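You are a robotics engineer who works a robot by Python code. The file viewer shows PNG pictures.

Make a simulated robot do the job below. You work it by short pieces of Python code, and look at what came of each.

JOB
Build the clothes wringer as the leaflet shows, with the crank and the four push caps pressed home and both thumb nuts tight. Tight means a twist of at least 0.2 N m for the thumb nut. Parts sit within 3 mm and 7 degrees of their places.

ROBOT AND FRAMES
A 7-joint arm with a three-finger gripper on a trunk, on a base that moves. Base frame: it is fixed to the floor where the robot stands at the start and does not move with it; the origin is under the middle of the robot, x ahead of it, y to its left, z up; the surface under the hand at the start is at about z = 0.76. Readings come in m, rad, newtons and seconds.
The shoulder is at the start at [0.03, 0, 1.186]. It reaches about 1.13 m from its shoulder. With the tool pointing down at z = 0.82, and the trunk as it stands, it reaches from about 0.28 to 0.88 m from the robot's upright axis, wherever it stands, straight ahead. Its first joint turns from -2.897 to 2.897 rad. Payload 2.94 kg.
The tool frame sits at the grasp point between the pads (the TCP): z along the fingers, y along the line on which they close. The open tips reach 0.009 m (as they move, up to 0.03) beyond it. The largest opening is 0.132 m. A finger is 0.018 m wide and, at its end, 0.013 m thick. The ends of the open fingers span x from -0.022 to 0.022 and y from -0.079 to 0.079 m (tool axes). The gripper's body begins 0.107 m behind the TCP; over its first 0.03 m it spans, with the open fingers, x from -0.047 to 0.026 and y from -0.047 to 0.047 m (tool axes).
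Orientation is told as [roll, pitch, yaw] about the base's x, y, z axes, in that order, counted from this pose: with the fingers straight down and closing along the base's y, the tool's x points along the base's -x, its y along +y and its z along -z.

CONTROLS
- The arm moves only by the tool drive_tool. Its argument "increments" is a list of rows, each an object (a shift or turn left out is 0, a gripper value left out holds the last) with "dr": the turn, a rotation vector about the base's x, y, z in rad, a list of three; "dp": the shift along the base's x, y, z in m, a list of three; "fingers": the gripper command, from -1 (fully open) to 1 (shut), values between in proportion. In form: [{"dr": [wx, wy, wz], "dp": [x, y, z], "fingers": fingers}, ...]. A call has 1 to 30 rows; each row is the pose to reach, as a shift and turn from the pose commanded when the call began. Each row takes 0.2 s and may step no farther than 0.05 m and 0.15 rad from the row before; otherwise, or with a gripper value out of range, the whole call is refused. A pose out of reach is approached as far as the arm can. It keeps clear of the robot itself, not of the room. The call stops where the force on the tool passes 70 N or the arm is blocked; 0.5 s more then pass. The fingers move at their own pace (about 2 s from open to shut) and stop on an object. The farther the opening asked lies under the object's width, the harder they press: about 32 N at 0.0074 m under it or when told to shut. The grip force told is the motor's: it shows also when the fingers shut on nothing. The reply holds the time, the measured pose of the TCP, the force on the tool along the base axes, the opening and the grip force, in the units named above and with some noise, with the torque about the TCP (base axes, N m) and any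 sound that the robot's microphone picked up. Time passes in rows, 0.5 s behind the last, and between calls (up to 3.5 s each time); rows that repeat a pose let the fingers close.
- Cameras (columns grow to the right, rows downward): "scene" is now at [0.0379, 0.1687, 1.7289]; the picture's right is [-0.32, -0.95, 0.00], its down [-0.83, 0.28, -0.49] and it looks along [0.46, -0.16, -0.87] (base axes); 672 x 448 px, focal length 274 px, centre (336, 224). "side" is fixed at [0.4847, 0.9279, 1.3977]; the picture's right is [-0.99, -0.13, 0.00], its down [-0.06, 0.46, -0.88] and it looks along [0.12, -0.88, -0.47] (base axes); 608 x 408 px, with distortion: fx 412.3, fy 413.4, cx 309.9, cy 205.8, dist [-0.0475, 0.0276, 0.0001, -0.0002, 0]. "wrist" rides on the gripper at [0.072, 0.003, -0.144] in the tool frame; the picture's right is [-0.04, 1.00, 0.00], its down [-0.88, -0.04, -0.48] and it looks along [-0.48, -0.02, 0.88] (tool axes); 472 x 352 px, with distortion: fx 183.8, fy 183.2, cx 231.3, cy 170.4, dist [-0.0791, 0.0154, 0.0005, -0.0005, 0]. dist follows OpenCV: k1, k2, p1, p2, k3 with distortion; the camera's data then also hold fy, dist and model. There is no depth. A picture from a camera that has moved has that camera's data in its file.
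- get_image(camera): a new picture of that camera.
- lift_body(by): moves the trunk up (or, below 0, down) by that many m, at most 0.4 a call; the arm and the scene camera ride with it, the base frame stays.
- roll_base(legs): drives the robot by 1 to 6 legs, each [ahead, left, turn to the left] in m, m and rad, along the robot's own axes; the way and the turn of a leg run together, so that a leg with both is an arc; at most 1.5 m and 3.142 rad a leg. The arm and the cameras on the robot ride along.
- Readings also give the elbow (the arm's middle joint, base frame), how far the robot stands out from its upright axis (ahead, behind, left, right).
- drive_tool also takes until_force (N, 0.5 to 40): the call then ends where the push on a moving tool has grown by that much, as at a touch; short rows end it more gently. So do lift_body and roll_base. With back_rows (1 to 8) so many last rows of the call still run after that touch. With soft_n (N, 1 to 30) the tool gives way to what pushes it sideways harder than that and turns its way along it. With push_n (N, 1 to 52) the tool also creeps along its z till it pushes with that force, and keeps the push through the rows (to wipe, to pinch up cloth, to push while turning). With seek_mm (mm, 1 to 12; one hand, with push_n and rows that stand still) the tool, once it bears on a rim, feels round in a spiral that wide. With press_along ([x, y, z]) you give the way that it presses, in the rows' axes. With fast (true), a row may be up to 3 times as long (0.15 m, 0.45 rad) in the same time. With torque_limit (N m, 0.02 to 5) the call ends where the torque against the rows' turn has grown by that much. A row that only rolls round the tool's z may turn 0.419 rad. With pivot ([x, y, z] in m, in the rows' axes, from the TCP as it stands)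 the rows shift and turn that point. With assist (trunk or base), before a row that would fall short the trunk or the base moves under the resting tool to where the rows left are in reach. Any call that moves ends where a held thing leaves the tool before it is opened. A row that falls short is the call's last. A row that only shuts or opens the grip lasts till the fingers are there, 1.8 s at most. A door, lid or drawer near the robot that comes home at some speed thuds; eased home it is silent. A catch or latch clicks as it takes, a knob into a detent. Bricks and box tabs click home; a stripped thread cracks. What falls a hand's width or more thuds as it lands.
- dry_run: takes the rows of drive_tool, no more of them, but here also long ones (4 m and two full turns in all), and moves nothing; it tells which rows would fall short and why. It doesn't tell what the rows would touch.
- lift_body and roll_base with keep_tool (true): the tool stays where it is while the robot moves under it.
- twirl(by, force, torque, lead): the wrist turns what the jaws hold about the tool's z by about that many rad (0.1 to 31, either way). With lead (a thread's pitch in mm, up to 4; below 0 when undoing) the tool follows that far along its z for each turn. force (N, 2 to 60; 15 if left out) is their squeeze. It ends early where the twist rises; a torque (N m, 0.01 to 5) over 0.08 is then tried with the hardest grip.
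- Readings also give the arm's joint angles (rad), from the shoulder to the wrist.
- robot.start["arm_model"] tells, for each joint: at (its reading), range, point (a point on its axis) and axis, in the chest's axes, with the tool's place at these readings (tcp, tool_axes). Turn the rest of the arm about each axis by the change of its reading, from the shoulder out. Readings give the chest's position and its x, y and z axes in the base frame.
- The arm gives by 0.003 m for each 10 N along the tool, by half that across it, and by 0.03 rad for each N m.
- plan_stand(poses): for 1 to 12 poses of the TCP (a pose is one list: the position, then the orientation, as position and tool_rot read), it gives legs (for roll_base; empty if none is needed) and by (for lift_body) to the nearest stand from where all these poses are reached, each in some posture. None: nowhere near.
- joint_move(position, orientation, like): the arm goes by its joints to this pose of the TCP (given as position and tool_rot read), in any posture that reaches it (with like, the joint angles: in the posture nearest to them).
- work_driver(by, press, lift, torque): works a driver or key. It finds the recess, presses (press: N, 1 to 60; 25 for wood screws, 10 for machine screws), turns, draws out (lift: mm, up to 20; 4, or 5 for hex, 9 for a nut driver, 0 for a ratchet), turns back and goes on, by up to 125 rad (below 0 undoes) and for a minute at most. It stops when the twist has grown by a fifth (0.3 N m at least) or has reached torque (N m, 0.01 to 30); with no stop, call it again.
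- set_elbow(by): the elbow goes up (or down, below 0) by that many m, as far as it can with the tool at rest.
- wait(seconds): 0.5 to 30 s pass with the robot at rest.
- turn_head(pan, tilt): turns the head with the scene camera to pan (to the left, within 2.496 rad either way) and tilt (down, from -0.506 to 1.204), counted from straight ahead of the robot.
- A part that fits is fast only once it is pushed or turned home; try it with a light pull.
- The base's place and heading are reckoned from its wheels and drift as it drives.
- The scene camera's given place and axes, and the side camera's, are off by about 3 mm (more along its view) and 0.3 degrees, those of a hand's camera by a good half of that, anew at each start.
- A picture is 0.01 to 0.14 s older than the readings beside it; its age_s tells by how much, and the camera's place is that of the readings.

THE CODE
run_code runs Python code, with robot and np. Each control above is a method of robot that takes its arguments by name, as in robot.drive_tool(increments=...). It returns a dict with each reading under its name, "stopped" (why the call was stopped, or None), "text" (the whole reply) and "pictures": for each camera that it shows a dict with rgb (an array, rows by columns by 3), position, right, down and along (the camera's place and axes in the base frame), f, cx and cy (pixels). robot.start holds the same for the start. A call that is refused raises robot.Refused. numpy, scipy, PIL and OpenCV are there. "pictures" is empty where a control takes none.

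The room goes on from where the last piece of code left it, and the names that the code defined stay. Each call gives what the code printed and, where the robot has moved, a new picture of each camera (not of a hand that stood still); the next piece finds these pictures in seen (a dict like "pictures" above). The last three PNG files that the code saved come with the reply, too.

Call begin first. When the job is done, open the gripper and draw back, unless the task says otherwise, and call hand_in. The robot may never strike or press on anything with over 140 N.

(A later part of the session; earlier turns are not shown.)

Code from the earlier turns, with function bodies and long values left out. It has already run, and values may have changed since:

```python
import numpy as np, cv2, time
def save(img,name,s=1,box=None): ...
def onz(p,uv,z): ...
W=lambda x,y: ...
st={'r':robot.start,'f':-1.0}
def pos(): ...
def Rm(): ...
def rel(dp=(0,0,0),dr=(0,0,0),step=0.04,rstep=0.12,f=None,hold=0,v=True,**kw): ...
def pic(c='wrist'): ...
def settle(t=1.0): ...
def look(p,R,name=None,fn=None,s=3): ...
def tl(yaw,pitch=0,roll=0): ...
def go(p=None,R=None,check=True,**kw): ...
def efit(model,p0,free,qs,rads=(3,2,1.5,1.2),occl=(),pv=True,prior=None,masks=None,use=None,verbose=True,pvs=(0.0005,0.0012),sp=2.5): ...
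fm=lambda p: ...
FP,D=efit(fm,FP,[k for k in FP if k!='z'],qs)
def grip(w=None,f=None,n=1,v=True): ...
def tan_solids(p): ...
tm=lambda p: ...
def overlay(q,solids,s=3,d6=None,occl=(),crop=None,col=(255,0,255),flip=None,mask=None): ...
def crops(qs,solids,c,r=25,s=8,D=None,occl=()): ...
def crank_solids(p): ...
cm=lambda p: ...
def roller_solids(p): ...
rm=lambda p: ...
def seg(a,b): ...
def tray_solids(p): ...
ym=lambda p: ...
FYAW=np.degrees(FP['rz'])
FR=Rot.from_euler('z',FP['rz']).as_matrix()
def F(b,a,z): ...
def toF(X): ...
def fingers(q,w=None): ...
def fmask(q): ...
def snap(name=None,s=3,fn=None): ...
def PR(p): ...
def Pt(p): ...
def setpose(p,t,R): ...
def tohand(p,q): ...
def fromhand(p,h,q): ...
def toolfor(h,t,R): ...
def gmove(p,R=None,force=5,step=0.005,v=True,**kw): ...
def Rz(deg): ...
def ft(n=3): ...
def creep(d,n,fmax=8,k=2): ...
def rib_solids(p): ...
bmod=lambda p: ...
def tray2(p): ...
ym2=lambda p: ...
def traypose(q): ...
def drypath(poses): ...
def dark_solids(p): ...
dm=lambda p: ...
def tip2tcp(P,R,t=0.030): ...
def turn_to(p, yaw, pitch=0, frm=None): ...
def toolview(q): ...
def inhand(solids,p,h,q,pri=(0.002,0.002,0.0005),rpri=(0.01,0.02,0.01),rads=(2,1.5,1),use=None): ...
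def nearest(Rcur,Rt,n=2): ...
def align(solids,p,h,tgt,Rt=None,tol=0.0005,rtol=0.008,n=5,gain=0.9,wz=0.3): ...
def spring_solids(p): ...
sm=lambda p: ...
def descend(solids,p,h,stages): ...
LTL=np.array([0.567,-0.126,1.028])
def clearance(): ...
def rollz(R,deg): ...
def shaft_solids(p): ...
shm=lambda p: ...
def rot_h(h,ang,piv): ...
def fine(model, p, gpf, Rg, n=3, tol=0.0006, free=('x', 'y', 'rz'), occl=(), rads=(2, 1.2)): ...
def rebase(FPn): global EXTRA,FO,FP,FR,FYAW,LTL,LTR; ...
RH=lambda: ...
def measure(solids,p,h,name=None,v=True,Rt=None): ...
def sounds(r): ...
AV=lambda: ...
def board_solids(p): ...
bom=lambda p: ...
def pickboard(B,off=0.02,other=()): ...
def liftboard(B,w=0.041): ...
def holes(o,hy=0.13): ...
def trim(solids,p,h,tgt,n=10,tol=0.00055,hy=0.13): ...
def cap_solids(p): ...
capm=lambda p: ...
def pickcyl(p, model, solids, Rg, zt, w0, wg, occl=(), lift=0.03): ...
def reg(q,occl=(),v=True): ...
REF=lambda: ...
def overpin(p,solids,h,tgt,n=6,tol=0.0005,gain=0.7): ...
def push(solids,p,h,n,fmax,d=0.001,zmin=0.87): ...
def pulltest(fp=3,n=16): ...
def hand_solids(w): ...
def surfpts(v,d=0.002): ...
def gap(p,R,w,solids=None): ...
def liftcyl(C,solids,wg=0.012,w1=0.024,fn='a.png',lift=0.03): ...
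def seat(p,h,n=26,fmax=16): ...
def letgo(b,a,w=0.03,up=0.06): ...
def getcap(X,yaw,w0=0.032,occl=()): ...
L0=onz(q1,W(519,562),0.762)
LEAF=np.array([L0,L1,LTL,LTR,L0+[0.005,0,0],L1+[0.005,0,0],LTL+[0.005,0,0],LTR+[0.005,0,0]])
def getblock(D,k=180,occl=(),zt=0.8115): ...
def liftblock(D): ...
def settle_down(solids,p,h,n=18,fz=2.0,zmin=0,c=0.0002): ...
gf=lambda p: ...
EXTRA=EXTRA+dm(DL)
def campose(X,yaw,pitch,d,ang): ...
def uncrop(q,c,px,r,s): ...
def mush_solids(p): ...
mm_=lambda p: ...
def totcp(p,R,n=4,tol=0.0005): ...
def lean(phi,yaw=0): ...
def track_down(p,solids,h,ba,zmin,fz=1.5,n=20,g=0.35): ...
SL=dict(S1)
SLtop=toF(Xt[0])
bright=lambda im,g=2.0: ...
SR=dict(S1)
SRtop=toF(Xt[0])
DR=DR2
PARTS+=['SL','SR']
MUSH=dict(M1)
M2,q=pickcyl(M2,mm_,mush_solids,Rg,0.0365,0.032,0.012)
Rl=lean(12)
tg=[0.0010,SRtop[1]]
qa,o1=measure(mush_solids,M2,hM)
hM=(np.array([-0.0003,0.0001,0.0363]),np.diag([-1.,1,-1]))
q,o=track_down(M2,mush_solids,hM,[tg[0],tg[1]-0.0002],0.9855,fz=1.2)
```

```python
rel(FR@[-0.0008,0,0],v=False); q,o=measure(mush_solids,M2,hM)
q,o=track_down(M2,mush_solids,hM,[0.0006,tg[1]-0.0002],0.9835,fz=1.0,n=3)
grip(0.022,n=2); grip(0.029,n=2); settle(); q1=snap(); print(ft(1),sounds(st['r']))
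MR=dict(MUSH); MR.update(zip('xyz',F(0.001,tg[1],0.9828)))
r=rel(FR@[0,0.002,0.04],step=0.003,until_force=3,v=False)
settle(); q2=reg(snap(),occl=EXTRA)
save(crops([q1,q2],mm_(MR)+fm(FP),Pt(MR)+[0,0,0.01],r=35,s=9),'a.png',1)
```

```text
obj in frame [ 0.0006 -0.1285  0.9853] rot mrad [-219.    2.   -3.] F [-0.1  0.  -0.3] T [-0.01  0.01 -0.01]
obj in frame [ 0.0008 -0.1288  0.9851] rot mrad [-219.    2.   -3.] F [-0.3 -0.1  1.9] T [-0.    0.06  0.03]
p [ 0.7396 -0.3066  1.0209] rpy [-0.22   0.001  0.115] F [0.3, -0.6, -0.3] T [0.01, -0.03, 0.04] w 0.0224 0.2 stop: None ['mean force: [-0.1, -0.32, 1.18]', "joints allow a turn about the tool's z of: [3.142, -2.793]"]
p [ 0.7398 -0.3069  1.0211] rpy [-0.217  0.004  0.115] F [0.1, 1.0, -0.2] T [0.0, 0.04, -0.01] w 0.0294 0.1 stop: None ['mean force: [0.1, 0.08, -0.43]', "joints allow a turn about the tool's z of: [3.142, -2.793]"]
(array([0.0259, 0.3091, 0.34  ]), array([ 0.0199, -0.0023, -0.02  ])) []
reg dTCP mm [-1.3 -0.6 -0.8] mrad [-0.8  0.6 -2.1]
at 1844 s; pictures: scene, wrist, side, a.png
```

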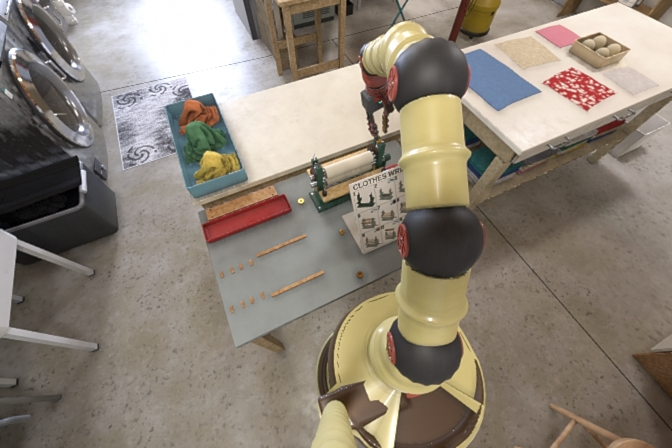

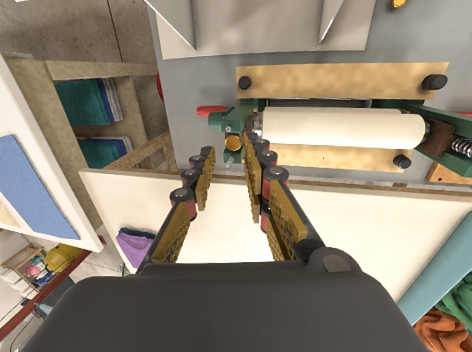

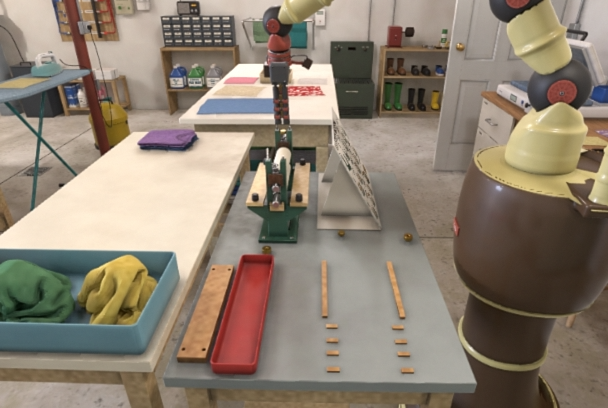

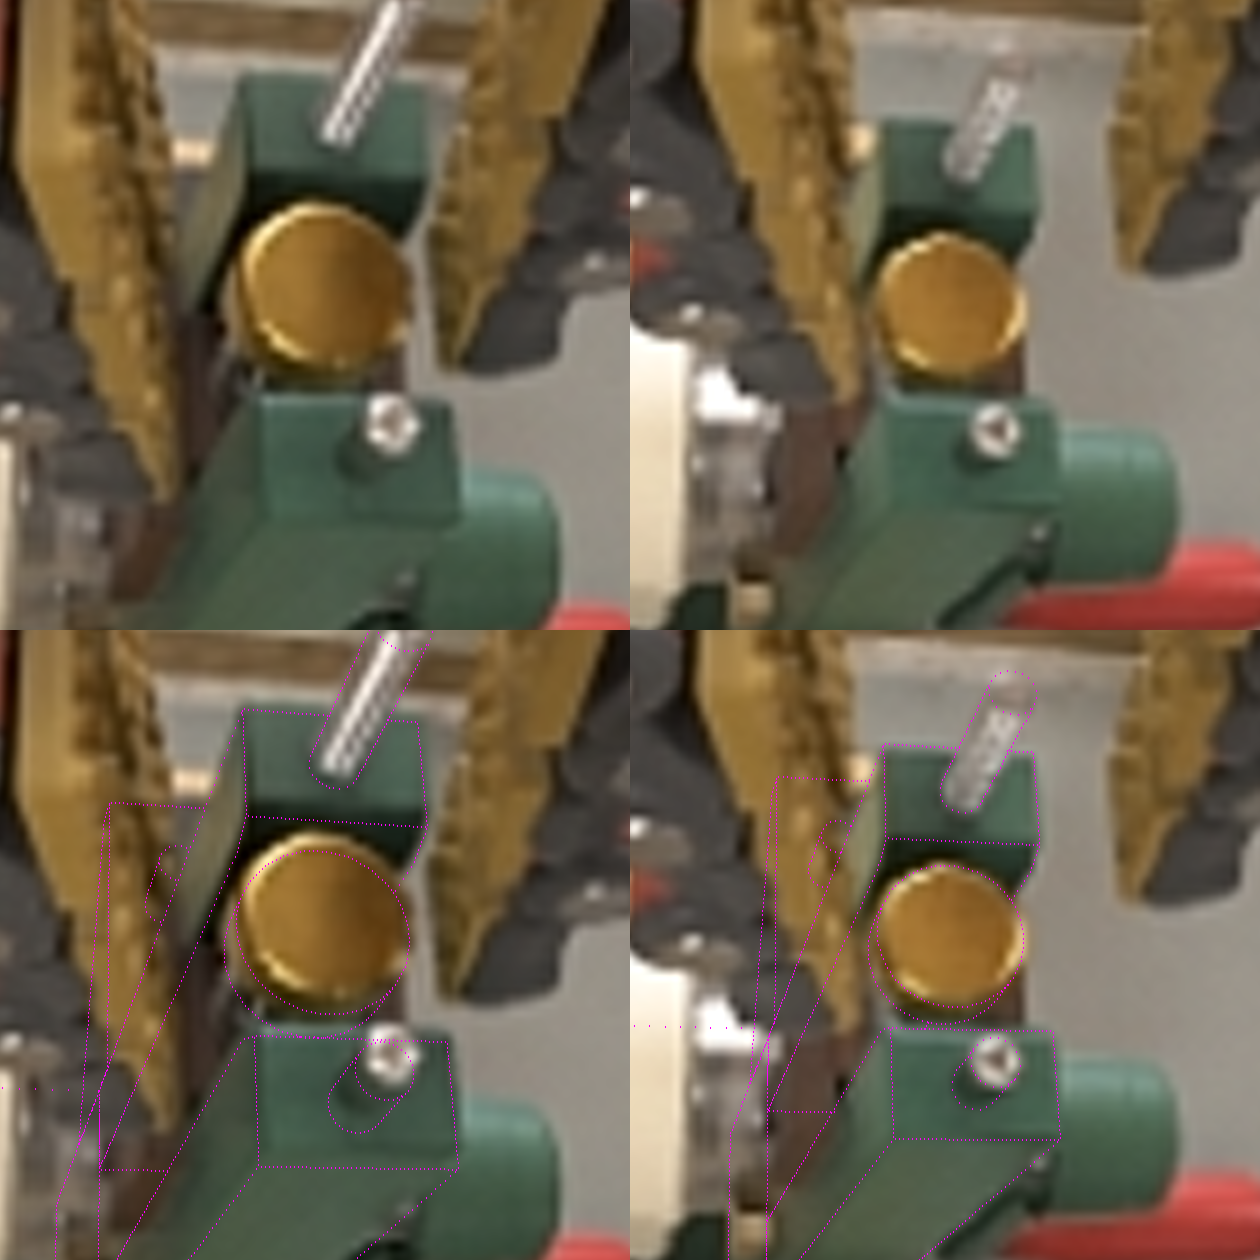

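```python
go(F(0,-0.15,1.10),tl(FYAW+30),v=False); grip(0.10,v=False)
p,R=campose(F(0,-0.13,0.985),FYAW+90,-38,0.16,52); print(toF(p),gap(p,R,0.10,fm(FP)+EXTRA+[LEAF]))
go(p+FR@[0,-0.02,0.06],R,v=False)
r=gmove(p,R,force=3,step=0.005,v=False); settle(1); qa=reg(snap('mr'),occl=EXTRA)
MR2,_=efit(mm_,MR,['x','y','z','h','rx','ry'],[qa,q2],rads=(2,1.2),pv=False,occl=fm(FP)+sm(SR),sp=1,prior=dict(x=.002,y=.002,z=0.002,h=0.002,rx=0.1,ry=0.1)); print(toF(Pt(MR2)))
save(crops([qa],mm_(MR2)+sm(SR)+fm(FP)+dm(DR),Pt(SR)+[0,0,0.015],r=45,s=9),'a.png',1)
```

```text
[ 0.003  -0.1107  1.0144] {'two': 19.0, 'thumb': 25.0, 'two_up': 30.0, 'thumb_up': 29.0, 'palm': 58.0, 'body': 64.0, 'cam': 76.0}
reg dTCP mm [-0.8 -1.6 -0.9] mrad [ 0.6 -1.1 -2.8]
x=0.7396(0.4) y=-0.3133(0.4) z=0.9816(0.3) h=0.0164(0.3) rx=0.0375(19.3) ry=0.0151(27.0) n [90, 63]
[ 0.0008 -0.1277  0.9816]
at 1854 s; pictures: scene, wrist, side, a.png
```

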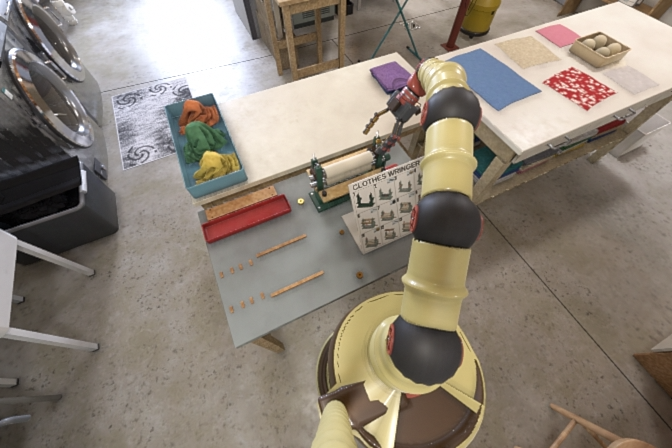

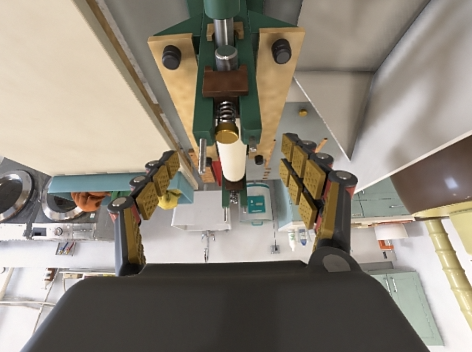

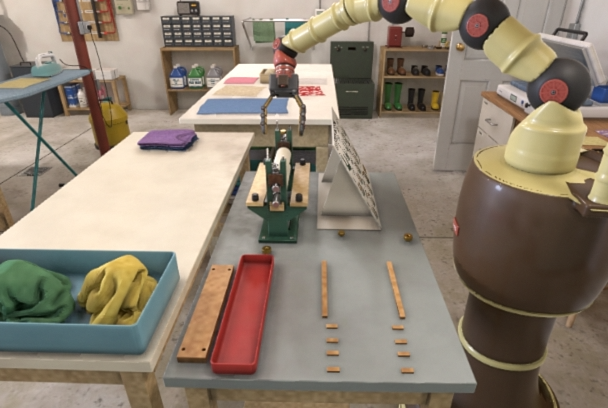

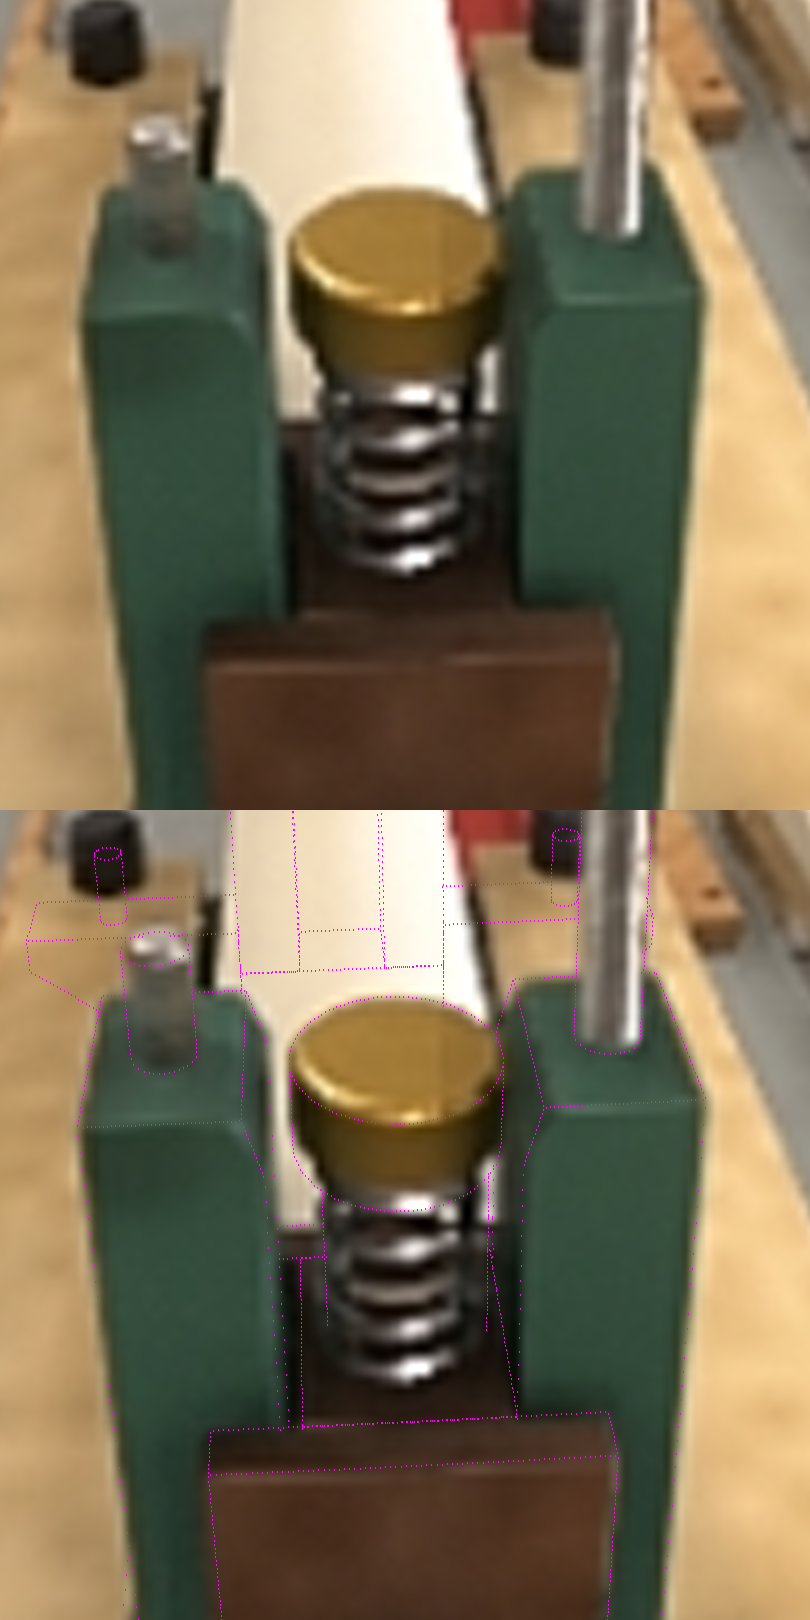

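```python
MR=dict(MUSH); MR.update(zip('xyz',F(0.001,-0.1286,0.9835))); PARTS.append('MR'); EXTRA=EXTRA+sm(SR)+mm_(MR)
go(p+FR@[0,-0.02,0.07],R,v=False); grip(0.029,v=False)
go(F(-0.05,-0.05,1.12),tl(FYAW+30),v=False)
print(toF(np.array([0.531,-0.094,0.76])),toF(L0),toF(LTL))
for ph in(0,6,8,10,12):
    R=lean(ph); pp=np.array([0.531,-0.094,0.7675])-0.0295*R[:,2]
    print(ph,[min(gap(pp+[0,0,dz],R,0.029,[LEAF]).values()) for dz in(0,0.02,0.05,0.1,0.15,0.2)],gap(pp,R,0.029,[LEAF]))
go(F(-0.16,0.17,1.10),lean(9),v=False)
q1=look(F(-0.181,0.17,0.90),lean(9),'m1','a.png'); clearance()
```

```text
[-0.181   0.1143  0.76  ] [-0.2996  0.0804  0.762 ] [-0.151   0.0777  1.028 ]
0 [-2.0, -2.0, -2.0, -2.0, -2.0, 0.0] {'two': 53.0, 'thumb': 47.0, 'two_up': 54.0, 'thumb_up': 17.0, 'palm': -2.0, 'body': -2.0, 'cam': 12.0}
6 [3.0, 3.0, 1.0, 2.0, 3.0, 0.0] {'two': 59.0, 'thumb': 46.0, 'two_up': 62.0, 'thumb_up': 15.0, 'palm': 4.0, 'body': 3.0, 'cam': 26.0}
8 [8.0, 7.0, 5.0, 6.0, 4.0, 1.0] {'two': 61.0, 'thumb': 45.0, 'two_up': 65.0, 'thumb_up': 14.0, 'palm': 9.0, 'body': 8.0, 'cam': 31.0}
10 [14.0, 12.0, 10.0, 10.0, 4.0, 1.0] {'two': 61.0, 'thumb': 45.0, 'two_up': 67.0, 'thumb_up': 14.0, 'palm': 14.0, 'body': 14.0, 'cam': 36.0}
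12 [18.0, 17.0, 15.0, 13.0, 5.0, 1.0] {'two': 62.0, 'thumb': 44.0, 'two_up': 70.0, 'thumb_up': 18.0, 'palm': 19.0, 'body': 19.0, 'cam': 41.0}
forearm axis to leaflet top 0.191, hand axis 0.113 joints [-0.15, 0.248, 0.698, 1.751, -0.354, 0.471, 0.353]
at 1866 s; pictures: scene, wrist, side, a.png
```

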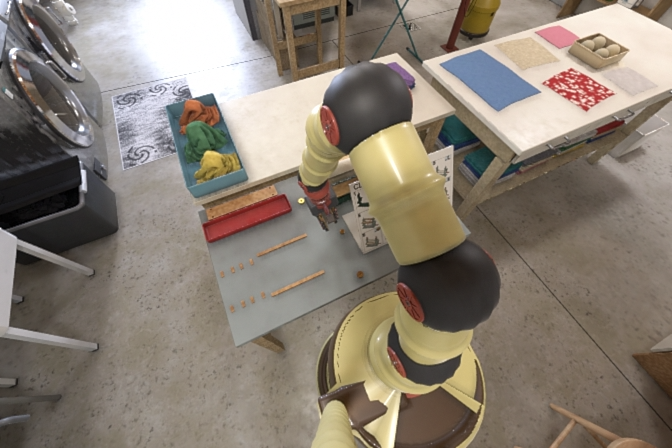

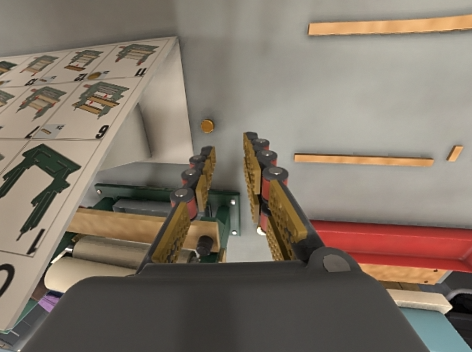

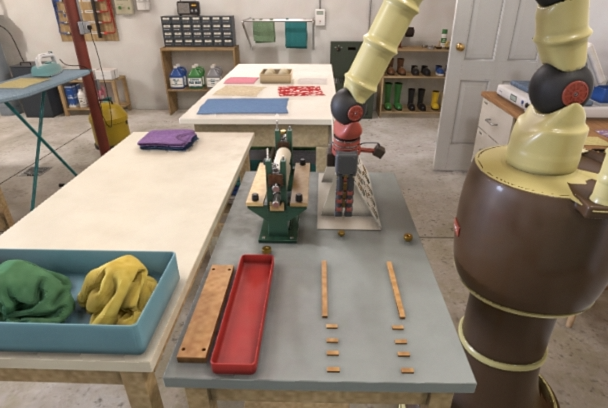

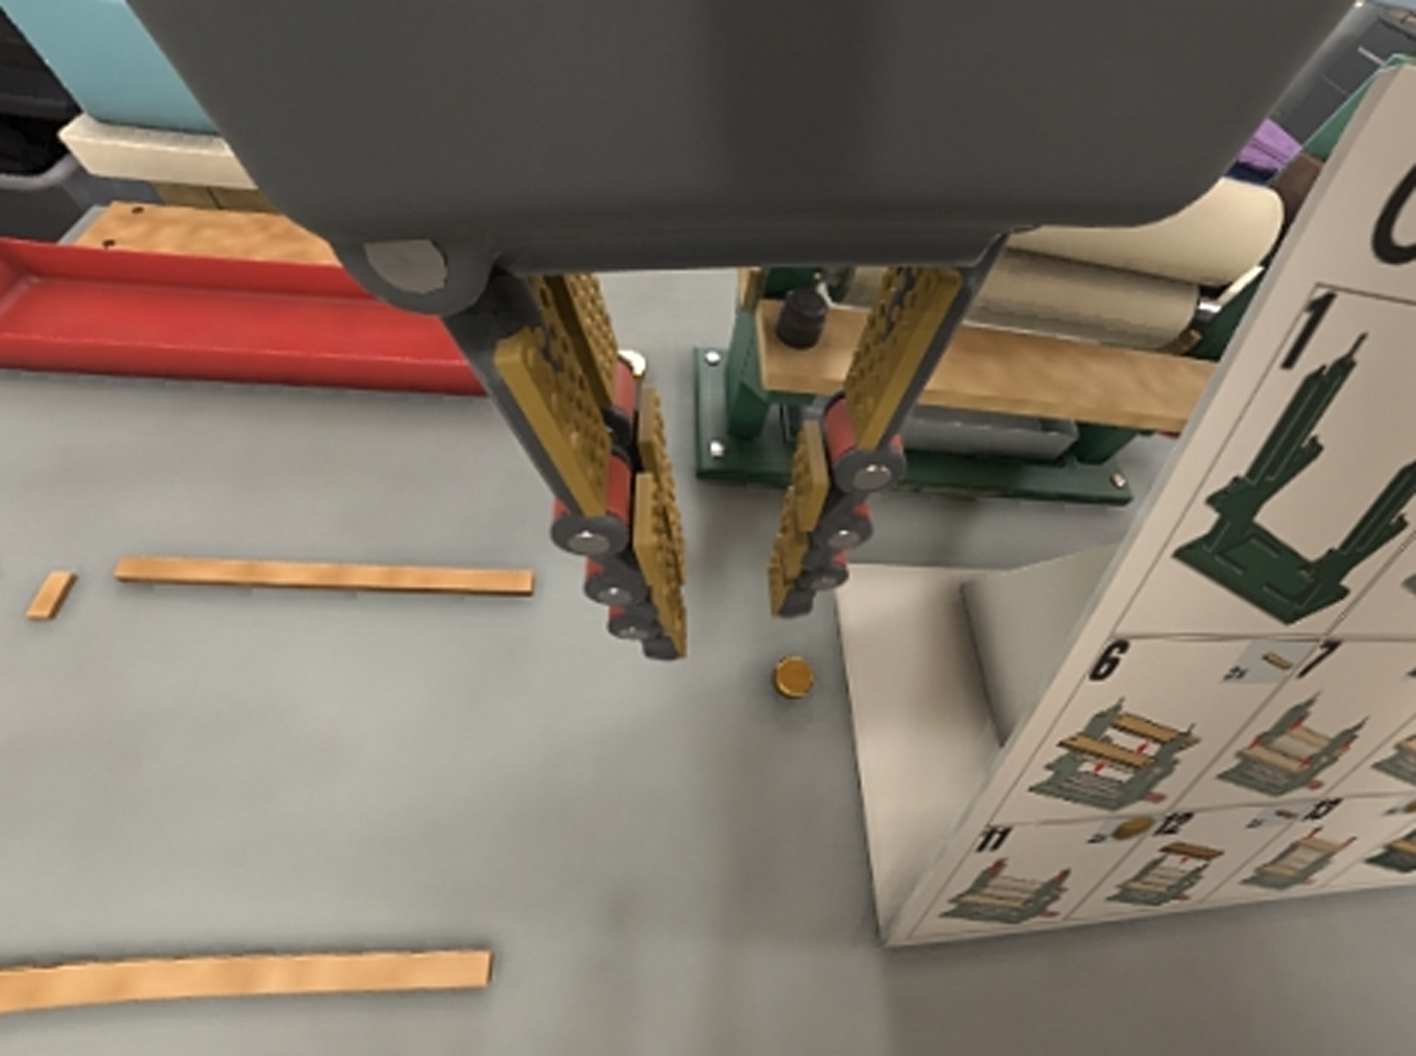

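```python
X=onz(q1,W(794,677),0.773); M1=dict(MUSH); M1.update(x=X[0],y=X[1],h=0.0148,hs=0.007); print(X)
Rg=lean(10)
gf=lambda p:np.array([p['x'],p['y'],0.7705])-0.0262*Rg[:,2]
go(gf(M1)-0.06*Rg[:,2]+FR@[0,0.02,0],Rg,v=False)
r=gmove(gf(M1)-0.03*Rg[:,2],Rg,force=2.5,step=0.004,v=False); assert not r['stopped']
M1,q=fine(mm_,M1,lambda p:gf(p)-0.018*Rg[:,2],Rg,n=2,tol=0.001,free=('x','y'),rads=(3,2,1.2))
M1,q=fine(mm_,M1,gf,Rg,n=3,tol=0.0007,free=('x','y'),rads=(1.5,1)); print(ft(1)); print(tohand(M1,q)[0])
save(crops([q],mm_(M1),Pt(M1)+[0,0,0.01],r=25,s=12),'b.png',1)
s=pic('scene'); save(s['rgb'],'a.png',8,(300,170,400,260))
```

```text
[ 0.5301 -0.0964  0.773 ]
err mm [ -0.6  -1.5 -10.3] mrad [ 0.  1. -4.]
err mm [-0.2 -1.   0.6] mrad [ 1.  3. -4.]
err mm [ 0.3 -0.2 -0.3] mrad [-0.  3. -5.]
err mm [  0.7  -3.3 -18. ] mrad [-0.  3. -5.]
err mm [ 0.2 -0.4 -0.5] mrad [ 1.  3. -4.]
(array([ 0.1282, -0.1961,  0.36  ]), array([-0.0187,  0.0122, -0.01  ]))
[0.     0.0015 0.0371]
at 1879 s; pictures: scene, wrist, side, b.png, a.png
```

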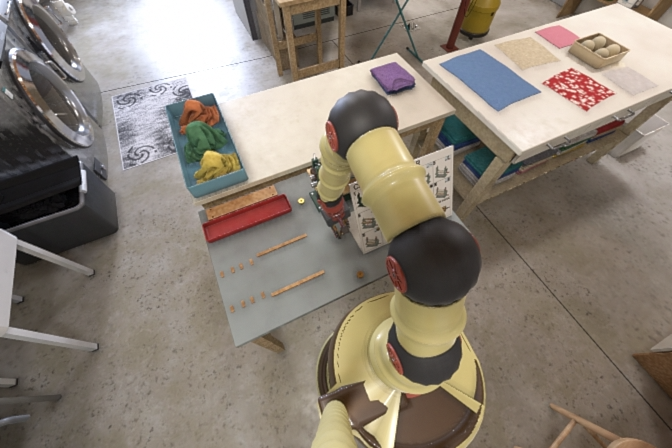

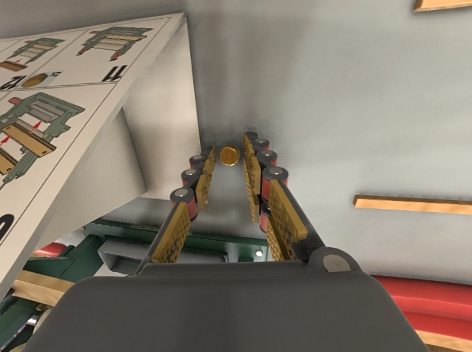

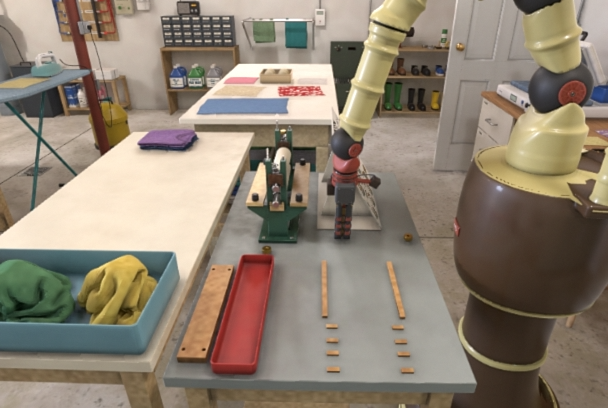

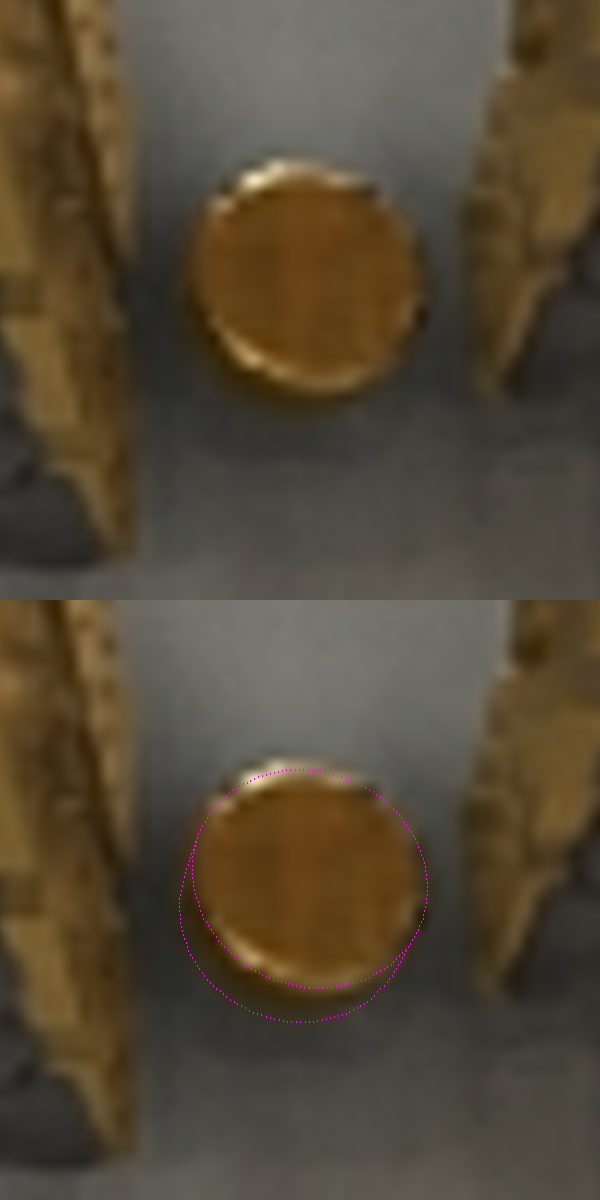

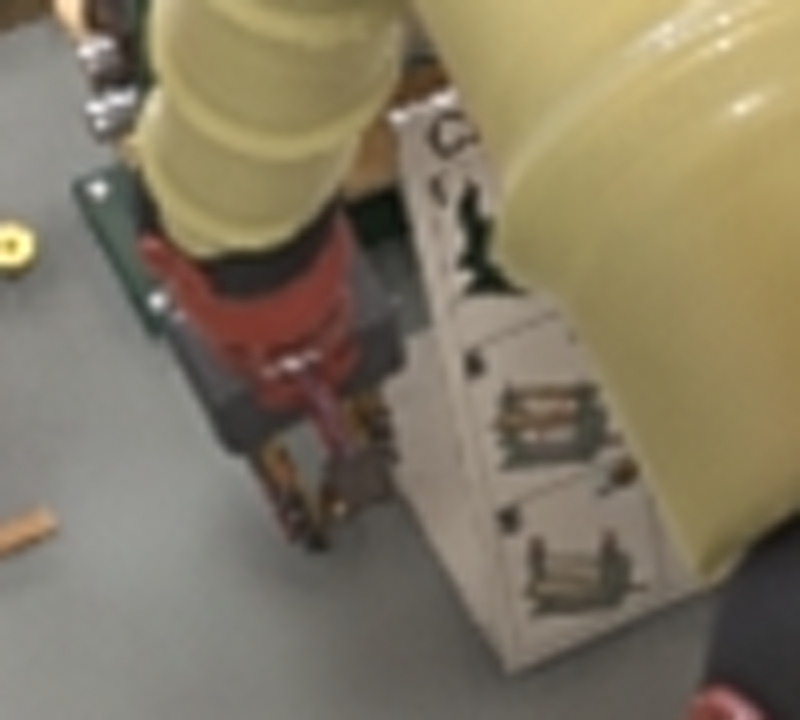

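```python
grip(0.024,v=False); grip(0.0135,n=2); settle(); q1=snap(); h0=tohand(M1,q1)
rel([0,0,0.008],step=0.003,v=False); ws=[settle(0.5)['gripper_width'] for i in range(3)]; print(ws); q2=snap()
hA=(np.array([-0.0003,0.0001,0.0367]),np.diag([-1.,1,-1]))
oA=fromhand(M1,hA,q2); oB=fromhand(M1,h0,q2)
save(np.hstack([crops([q2],mm_(oA),Pt(oA)+[0,0,0.01],r=22,s=14),crops([q2],mm_(oB),Pt(oA)+[0,0,0.01],r=22,s=14)]),'b.png',1)
```

```text
p [ 0.5298 -0.0907  0.7953] rpy [-0.178  0.001  0.119] F [1.1, -0.1, 2.1] T [-0.03, -0.02, 0.02] w 0.0195 18.4 stop: None ['mean force: [0.2, -0.19, 0.65]', "joints allow a turn about the tool's z of: [2.793, -3.84]"]
[0.0195, 0.0195, 0.0195]
at 1885 s; pictures: scene, wrist, side, b.png
```

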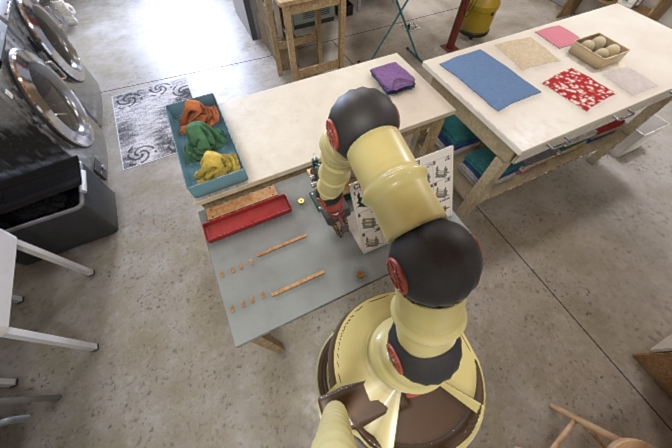

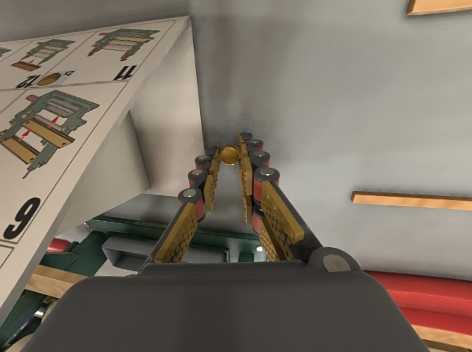

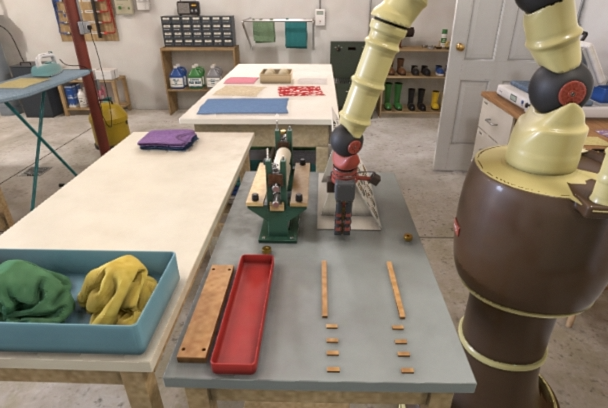

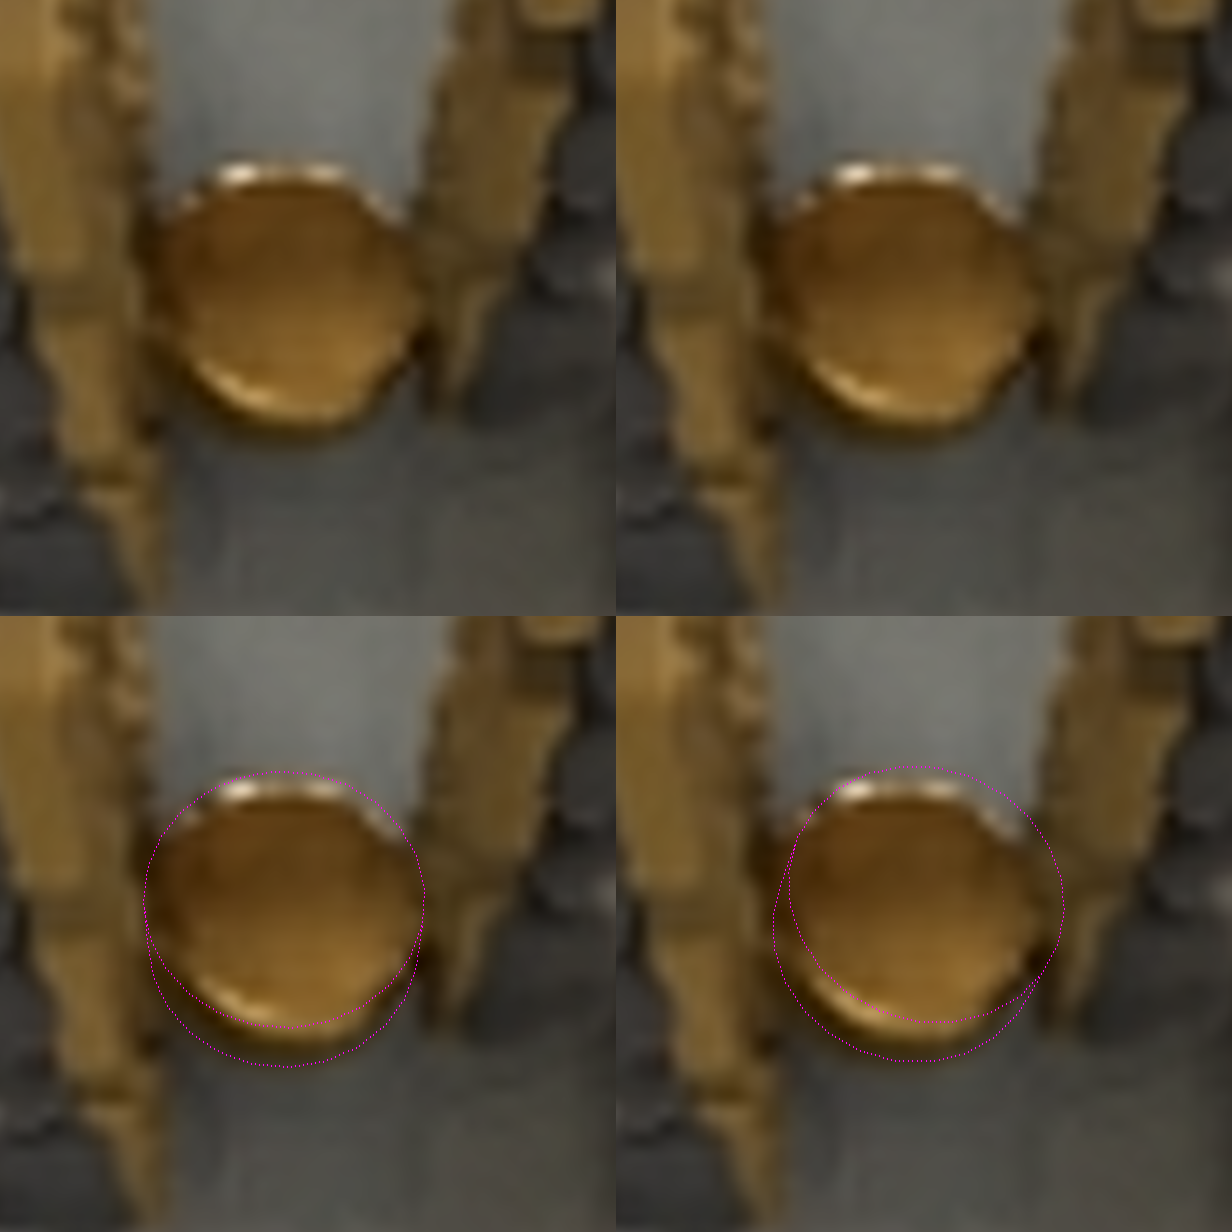

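```python
Rg=lean(8)
tgt=F(-0.181,0.168,0.7705)-0.0262*Rg[:,2]
go(tgt+[0,0,0.008],Rg,v=False,step=0.01)
f0=ft(2)[0]
for i in range(14):
    rel([0,0,-0.001],v=False); f,t=ft(1); print('%.4f'%(pos()[2]-tgt[2]),f.round(1))
    if f[2]>0.9: break
grip(0.022,n=2,v=False); grip(0.03,n=2); settle(); q=snap()
rel([0,0,0.025],step=0.004,v=False)
Xn=F(-0.181,0.168,0.76)
q=look(Xn+[0,0,0.07],tl(FYAW),'m3')
M1.update(x=Xn[0],y=Xn[1])
M1,_=efit(mm_,M1,['x','y'],[q],rads=(3,2,1.2),pv=False,sp=1.5)
save(crops([q],mm_(M1),Pt(M1)+[0,0,0.01],r=25,s=12),'b.png',1)
```

```text
0.0072 [ 0.1 -0.3 -0.2]
0.0065 [ 0.   0.1 -0.3]
0.0049 [-0.2 -0.5 -0.4]
0.0035 [-0.1 -0.1 -0.5]
0.0041 [ 0.  -0.4 -0.5]
0.0028 [ 0.2 -0.  -0.1]
0.0015 [-0.3 -0.1 -0.4]
-0.0003 [ 0.1  0.3 -0.3]
0.0001 [-0.6  0.5  1.8]
p [ 0.5245 -0.0363  0.7968] rpy [-0.143 -0.002  0.111] F [1.0, -0.8, 0.7] T [0.03, 0.0, -0.02] w 0.0302 0.1 stop: None ['mean force: [-0.05, -0.2, 0.08]', "joints allow a turn about the tool's z of: [2.618, -3.665]"]
x=0.5248(0.3) y=-0.0401(0.3) n [37]
at 1903 s; pictures: scene, wrist, side, b.png
```

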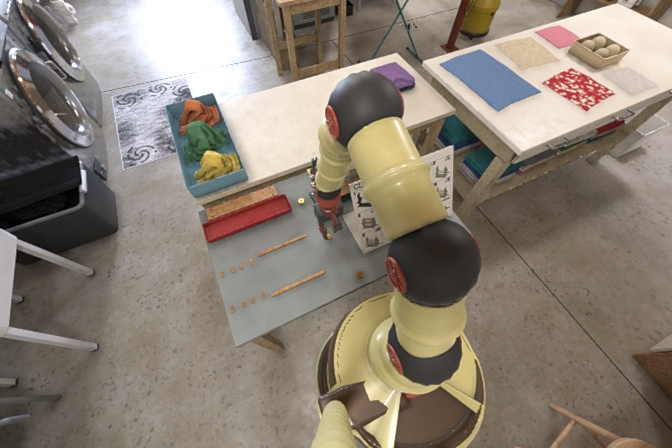

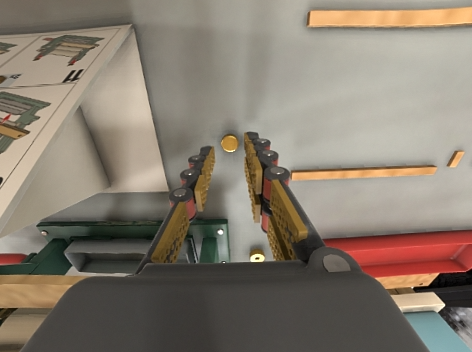

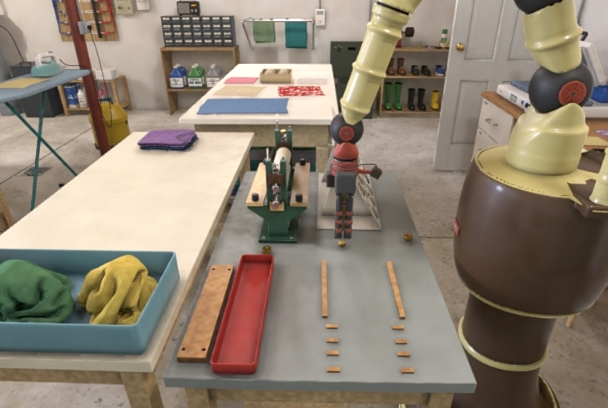

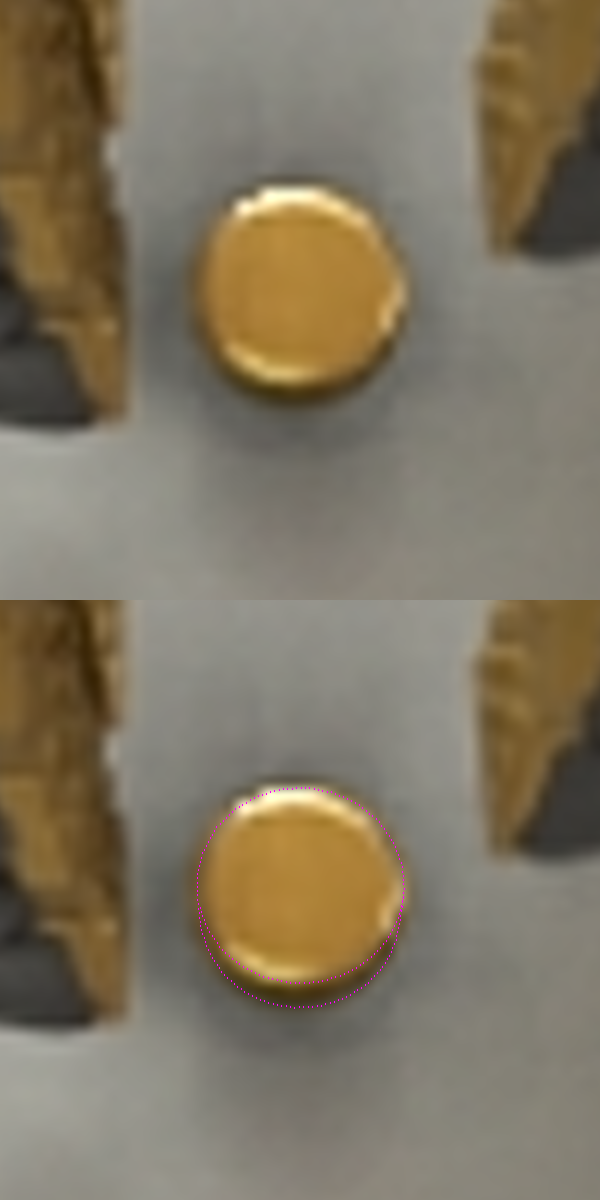

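```python
M1,q=pickcyl(M1,mm_,mush_solids,tl(FYAW),0.0365,0.030,0.012)
hM=liftcyl(M1,mush_solids,wg=0.0135,lift=0.01,fn='b.png'); print(hM)
assert abs(st['r']['gripper_width']-0.0189)<0.0005
hM=(np.array([-0.0002,0.0001,hM[0][2]]),np.diag([-1.,1,-1]))
go([M1['x'],M1['y'],0.88],tl(FYAW),v=False)
go(F(-0.15,0.17,1.10),tl(FYAW),v=False)
Rl=lean(12); tg=[0.0007,SLtop[1]]
go(F(tg[0],tg[1]+0.002,1.055)-Rl@hM[0],Rl,v=False)
qa,o1=measure(mush_solids,M1,hM)
q,o=overpin(M1,mush_solids,hM,[tg[0],tg[1]+0.002,1.008],n=2,tol=0.001)
save(np.hstack([crops([qa],mm_(o1)+fm(FP)+sm(SL),Pt(SL)+[0,0,0.025],r=35,s=9),crops([q],mm_(o)+fm(FP)+sm(SL),Pt(SL)+[0,0,0.025],r=35,s=9)]),'a.png',1)
```

```text
err mm [ -1.   -0.2 -11.5] mrad [-1. -2. -3.]
err mm [-0.1  0.2  0.8] mrad [-0. -2. -3.]
err mm [ -0.1   0.2 -21.2] mrad [-0. -1. -3.]
err mm [ 0.6 -1.3  0.3] mrad [-1. -1. -3.]
err mm [ 1.1 -0.  -2. ] mrad [-1. -2. -2.]
err mm [ 0.1  0.2 -0.5] mrad [-0. -1. -3.]
p [ 0.5254 -0.0411  0.7971] rpy [0.008 0.003 0.118] F [-0.3, -0.5, 0.3] T [-0.04, -0.01, 0.01] w 0.0188 18.3 stop: None ['mean force: [0.05, 0.09, 0.37]', "joints allow a turn about the tool's z of: [2.967, -2.793]"]
[-0.0007  0.0003  0.037 ]
x=0.0003(0.3) y=-0.0001(0.4) z=0.0370(0.5) rx=0.0002(9.8) ry=0.0020(17.7) rz=-0.0000(1.0) n [19]
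w 0.0188
(array([ 0.0003, -0.0001,  0.037 ]), array([[-1.    ,  0.    , -0.002 ],
       [-0.    ,  1.    ,  0.0002],
       [ 0.002 ,  0.0002, -1.    ]]))
obj in frame [0.0026 0.1348 1.055 ] rot mrad [-205.   -1.   -3.] F [ 0.1 -0.2 -0.3] T [ 0.03 -0.04 -0.01]
obj in frame [0.0027 0.1347 1.0549] rot mrad [-205.   -1.   -3.] F [-0.2  0.2 -0.2] T [ 0.05 -0.03 -0.01]
obj in frame [0.0012 0.1323 1.0097] rot mrad [-204.   -1.   -3.] F [ 0.   0.  -0.2] T [ 0.03 -0.    0.01]
at 1929 s; pictures: scene, wrist, side, b.png, a.png
```

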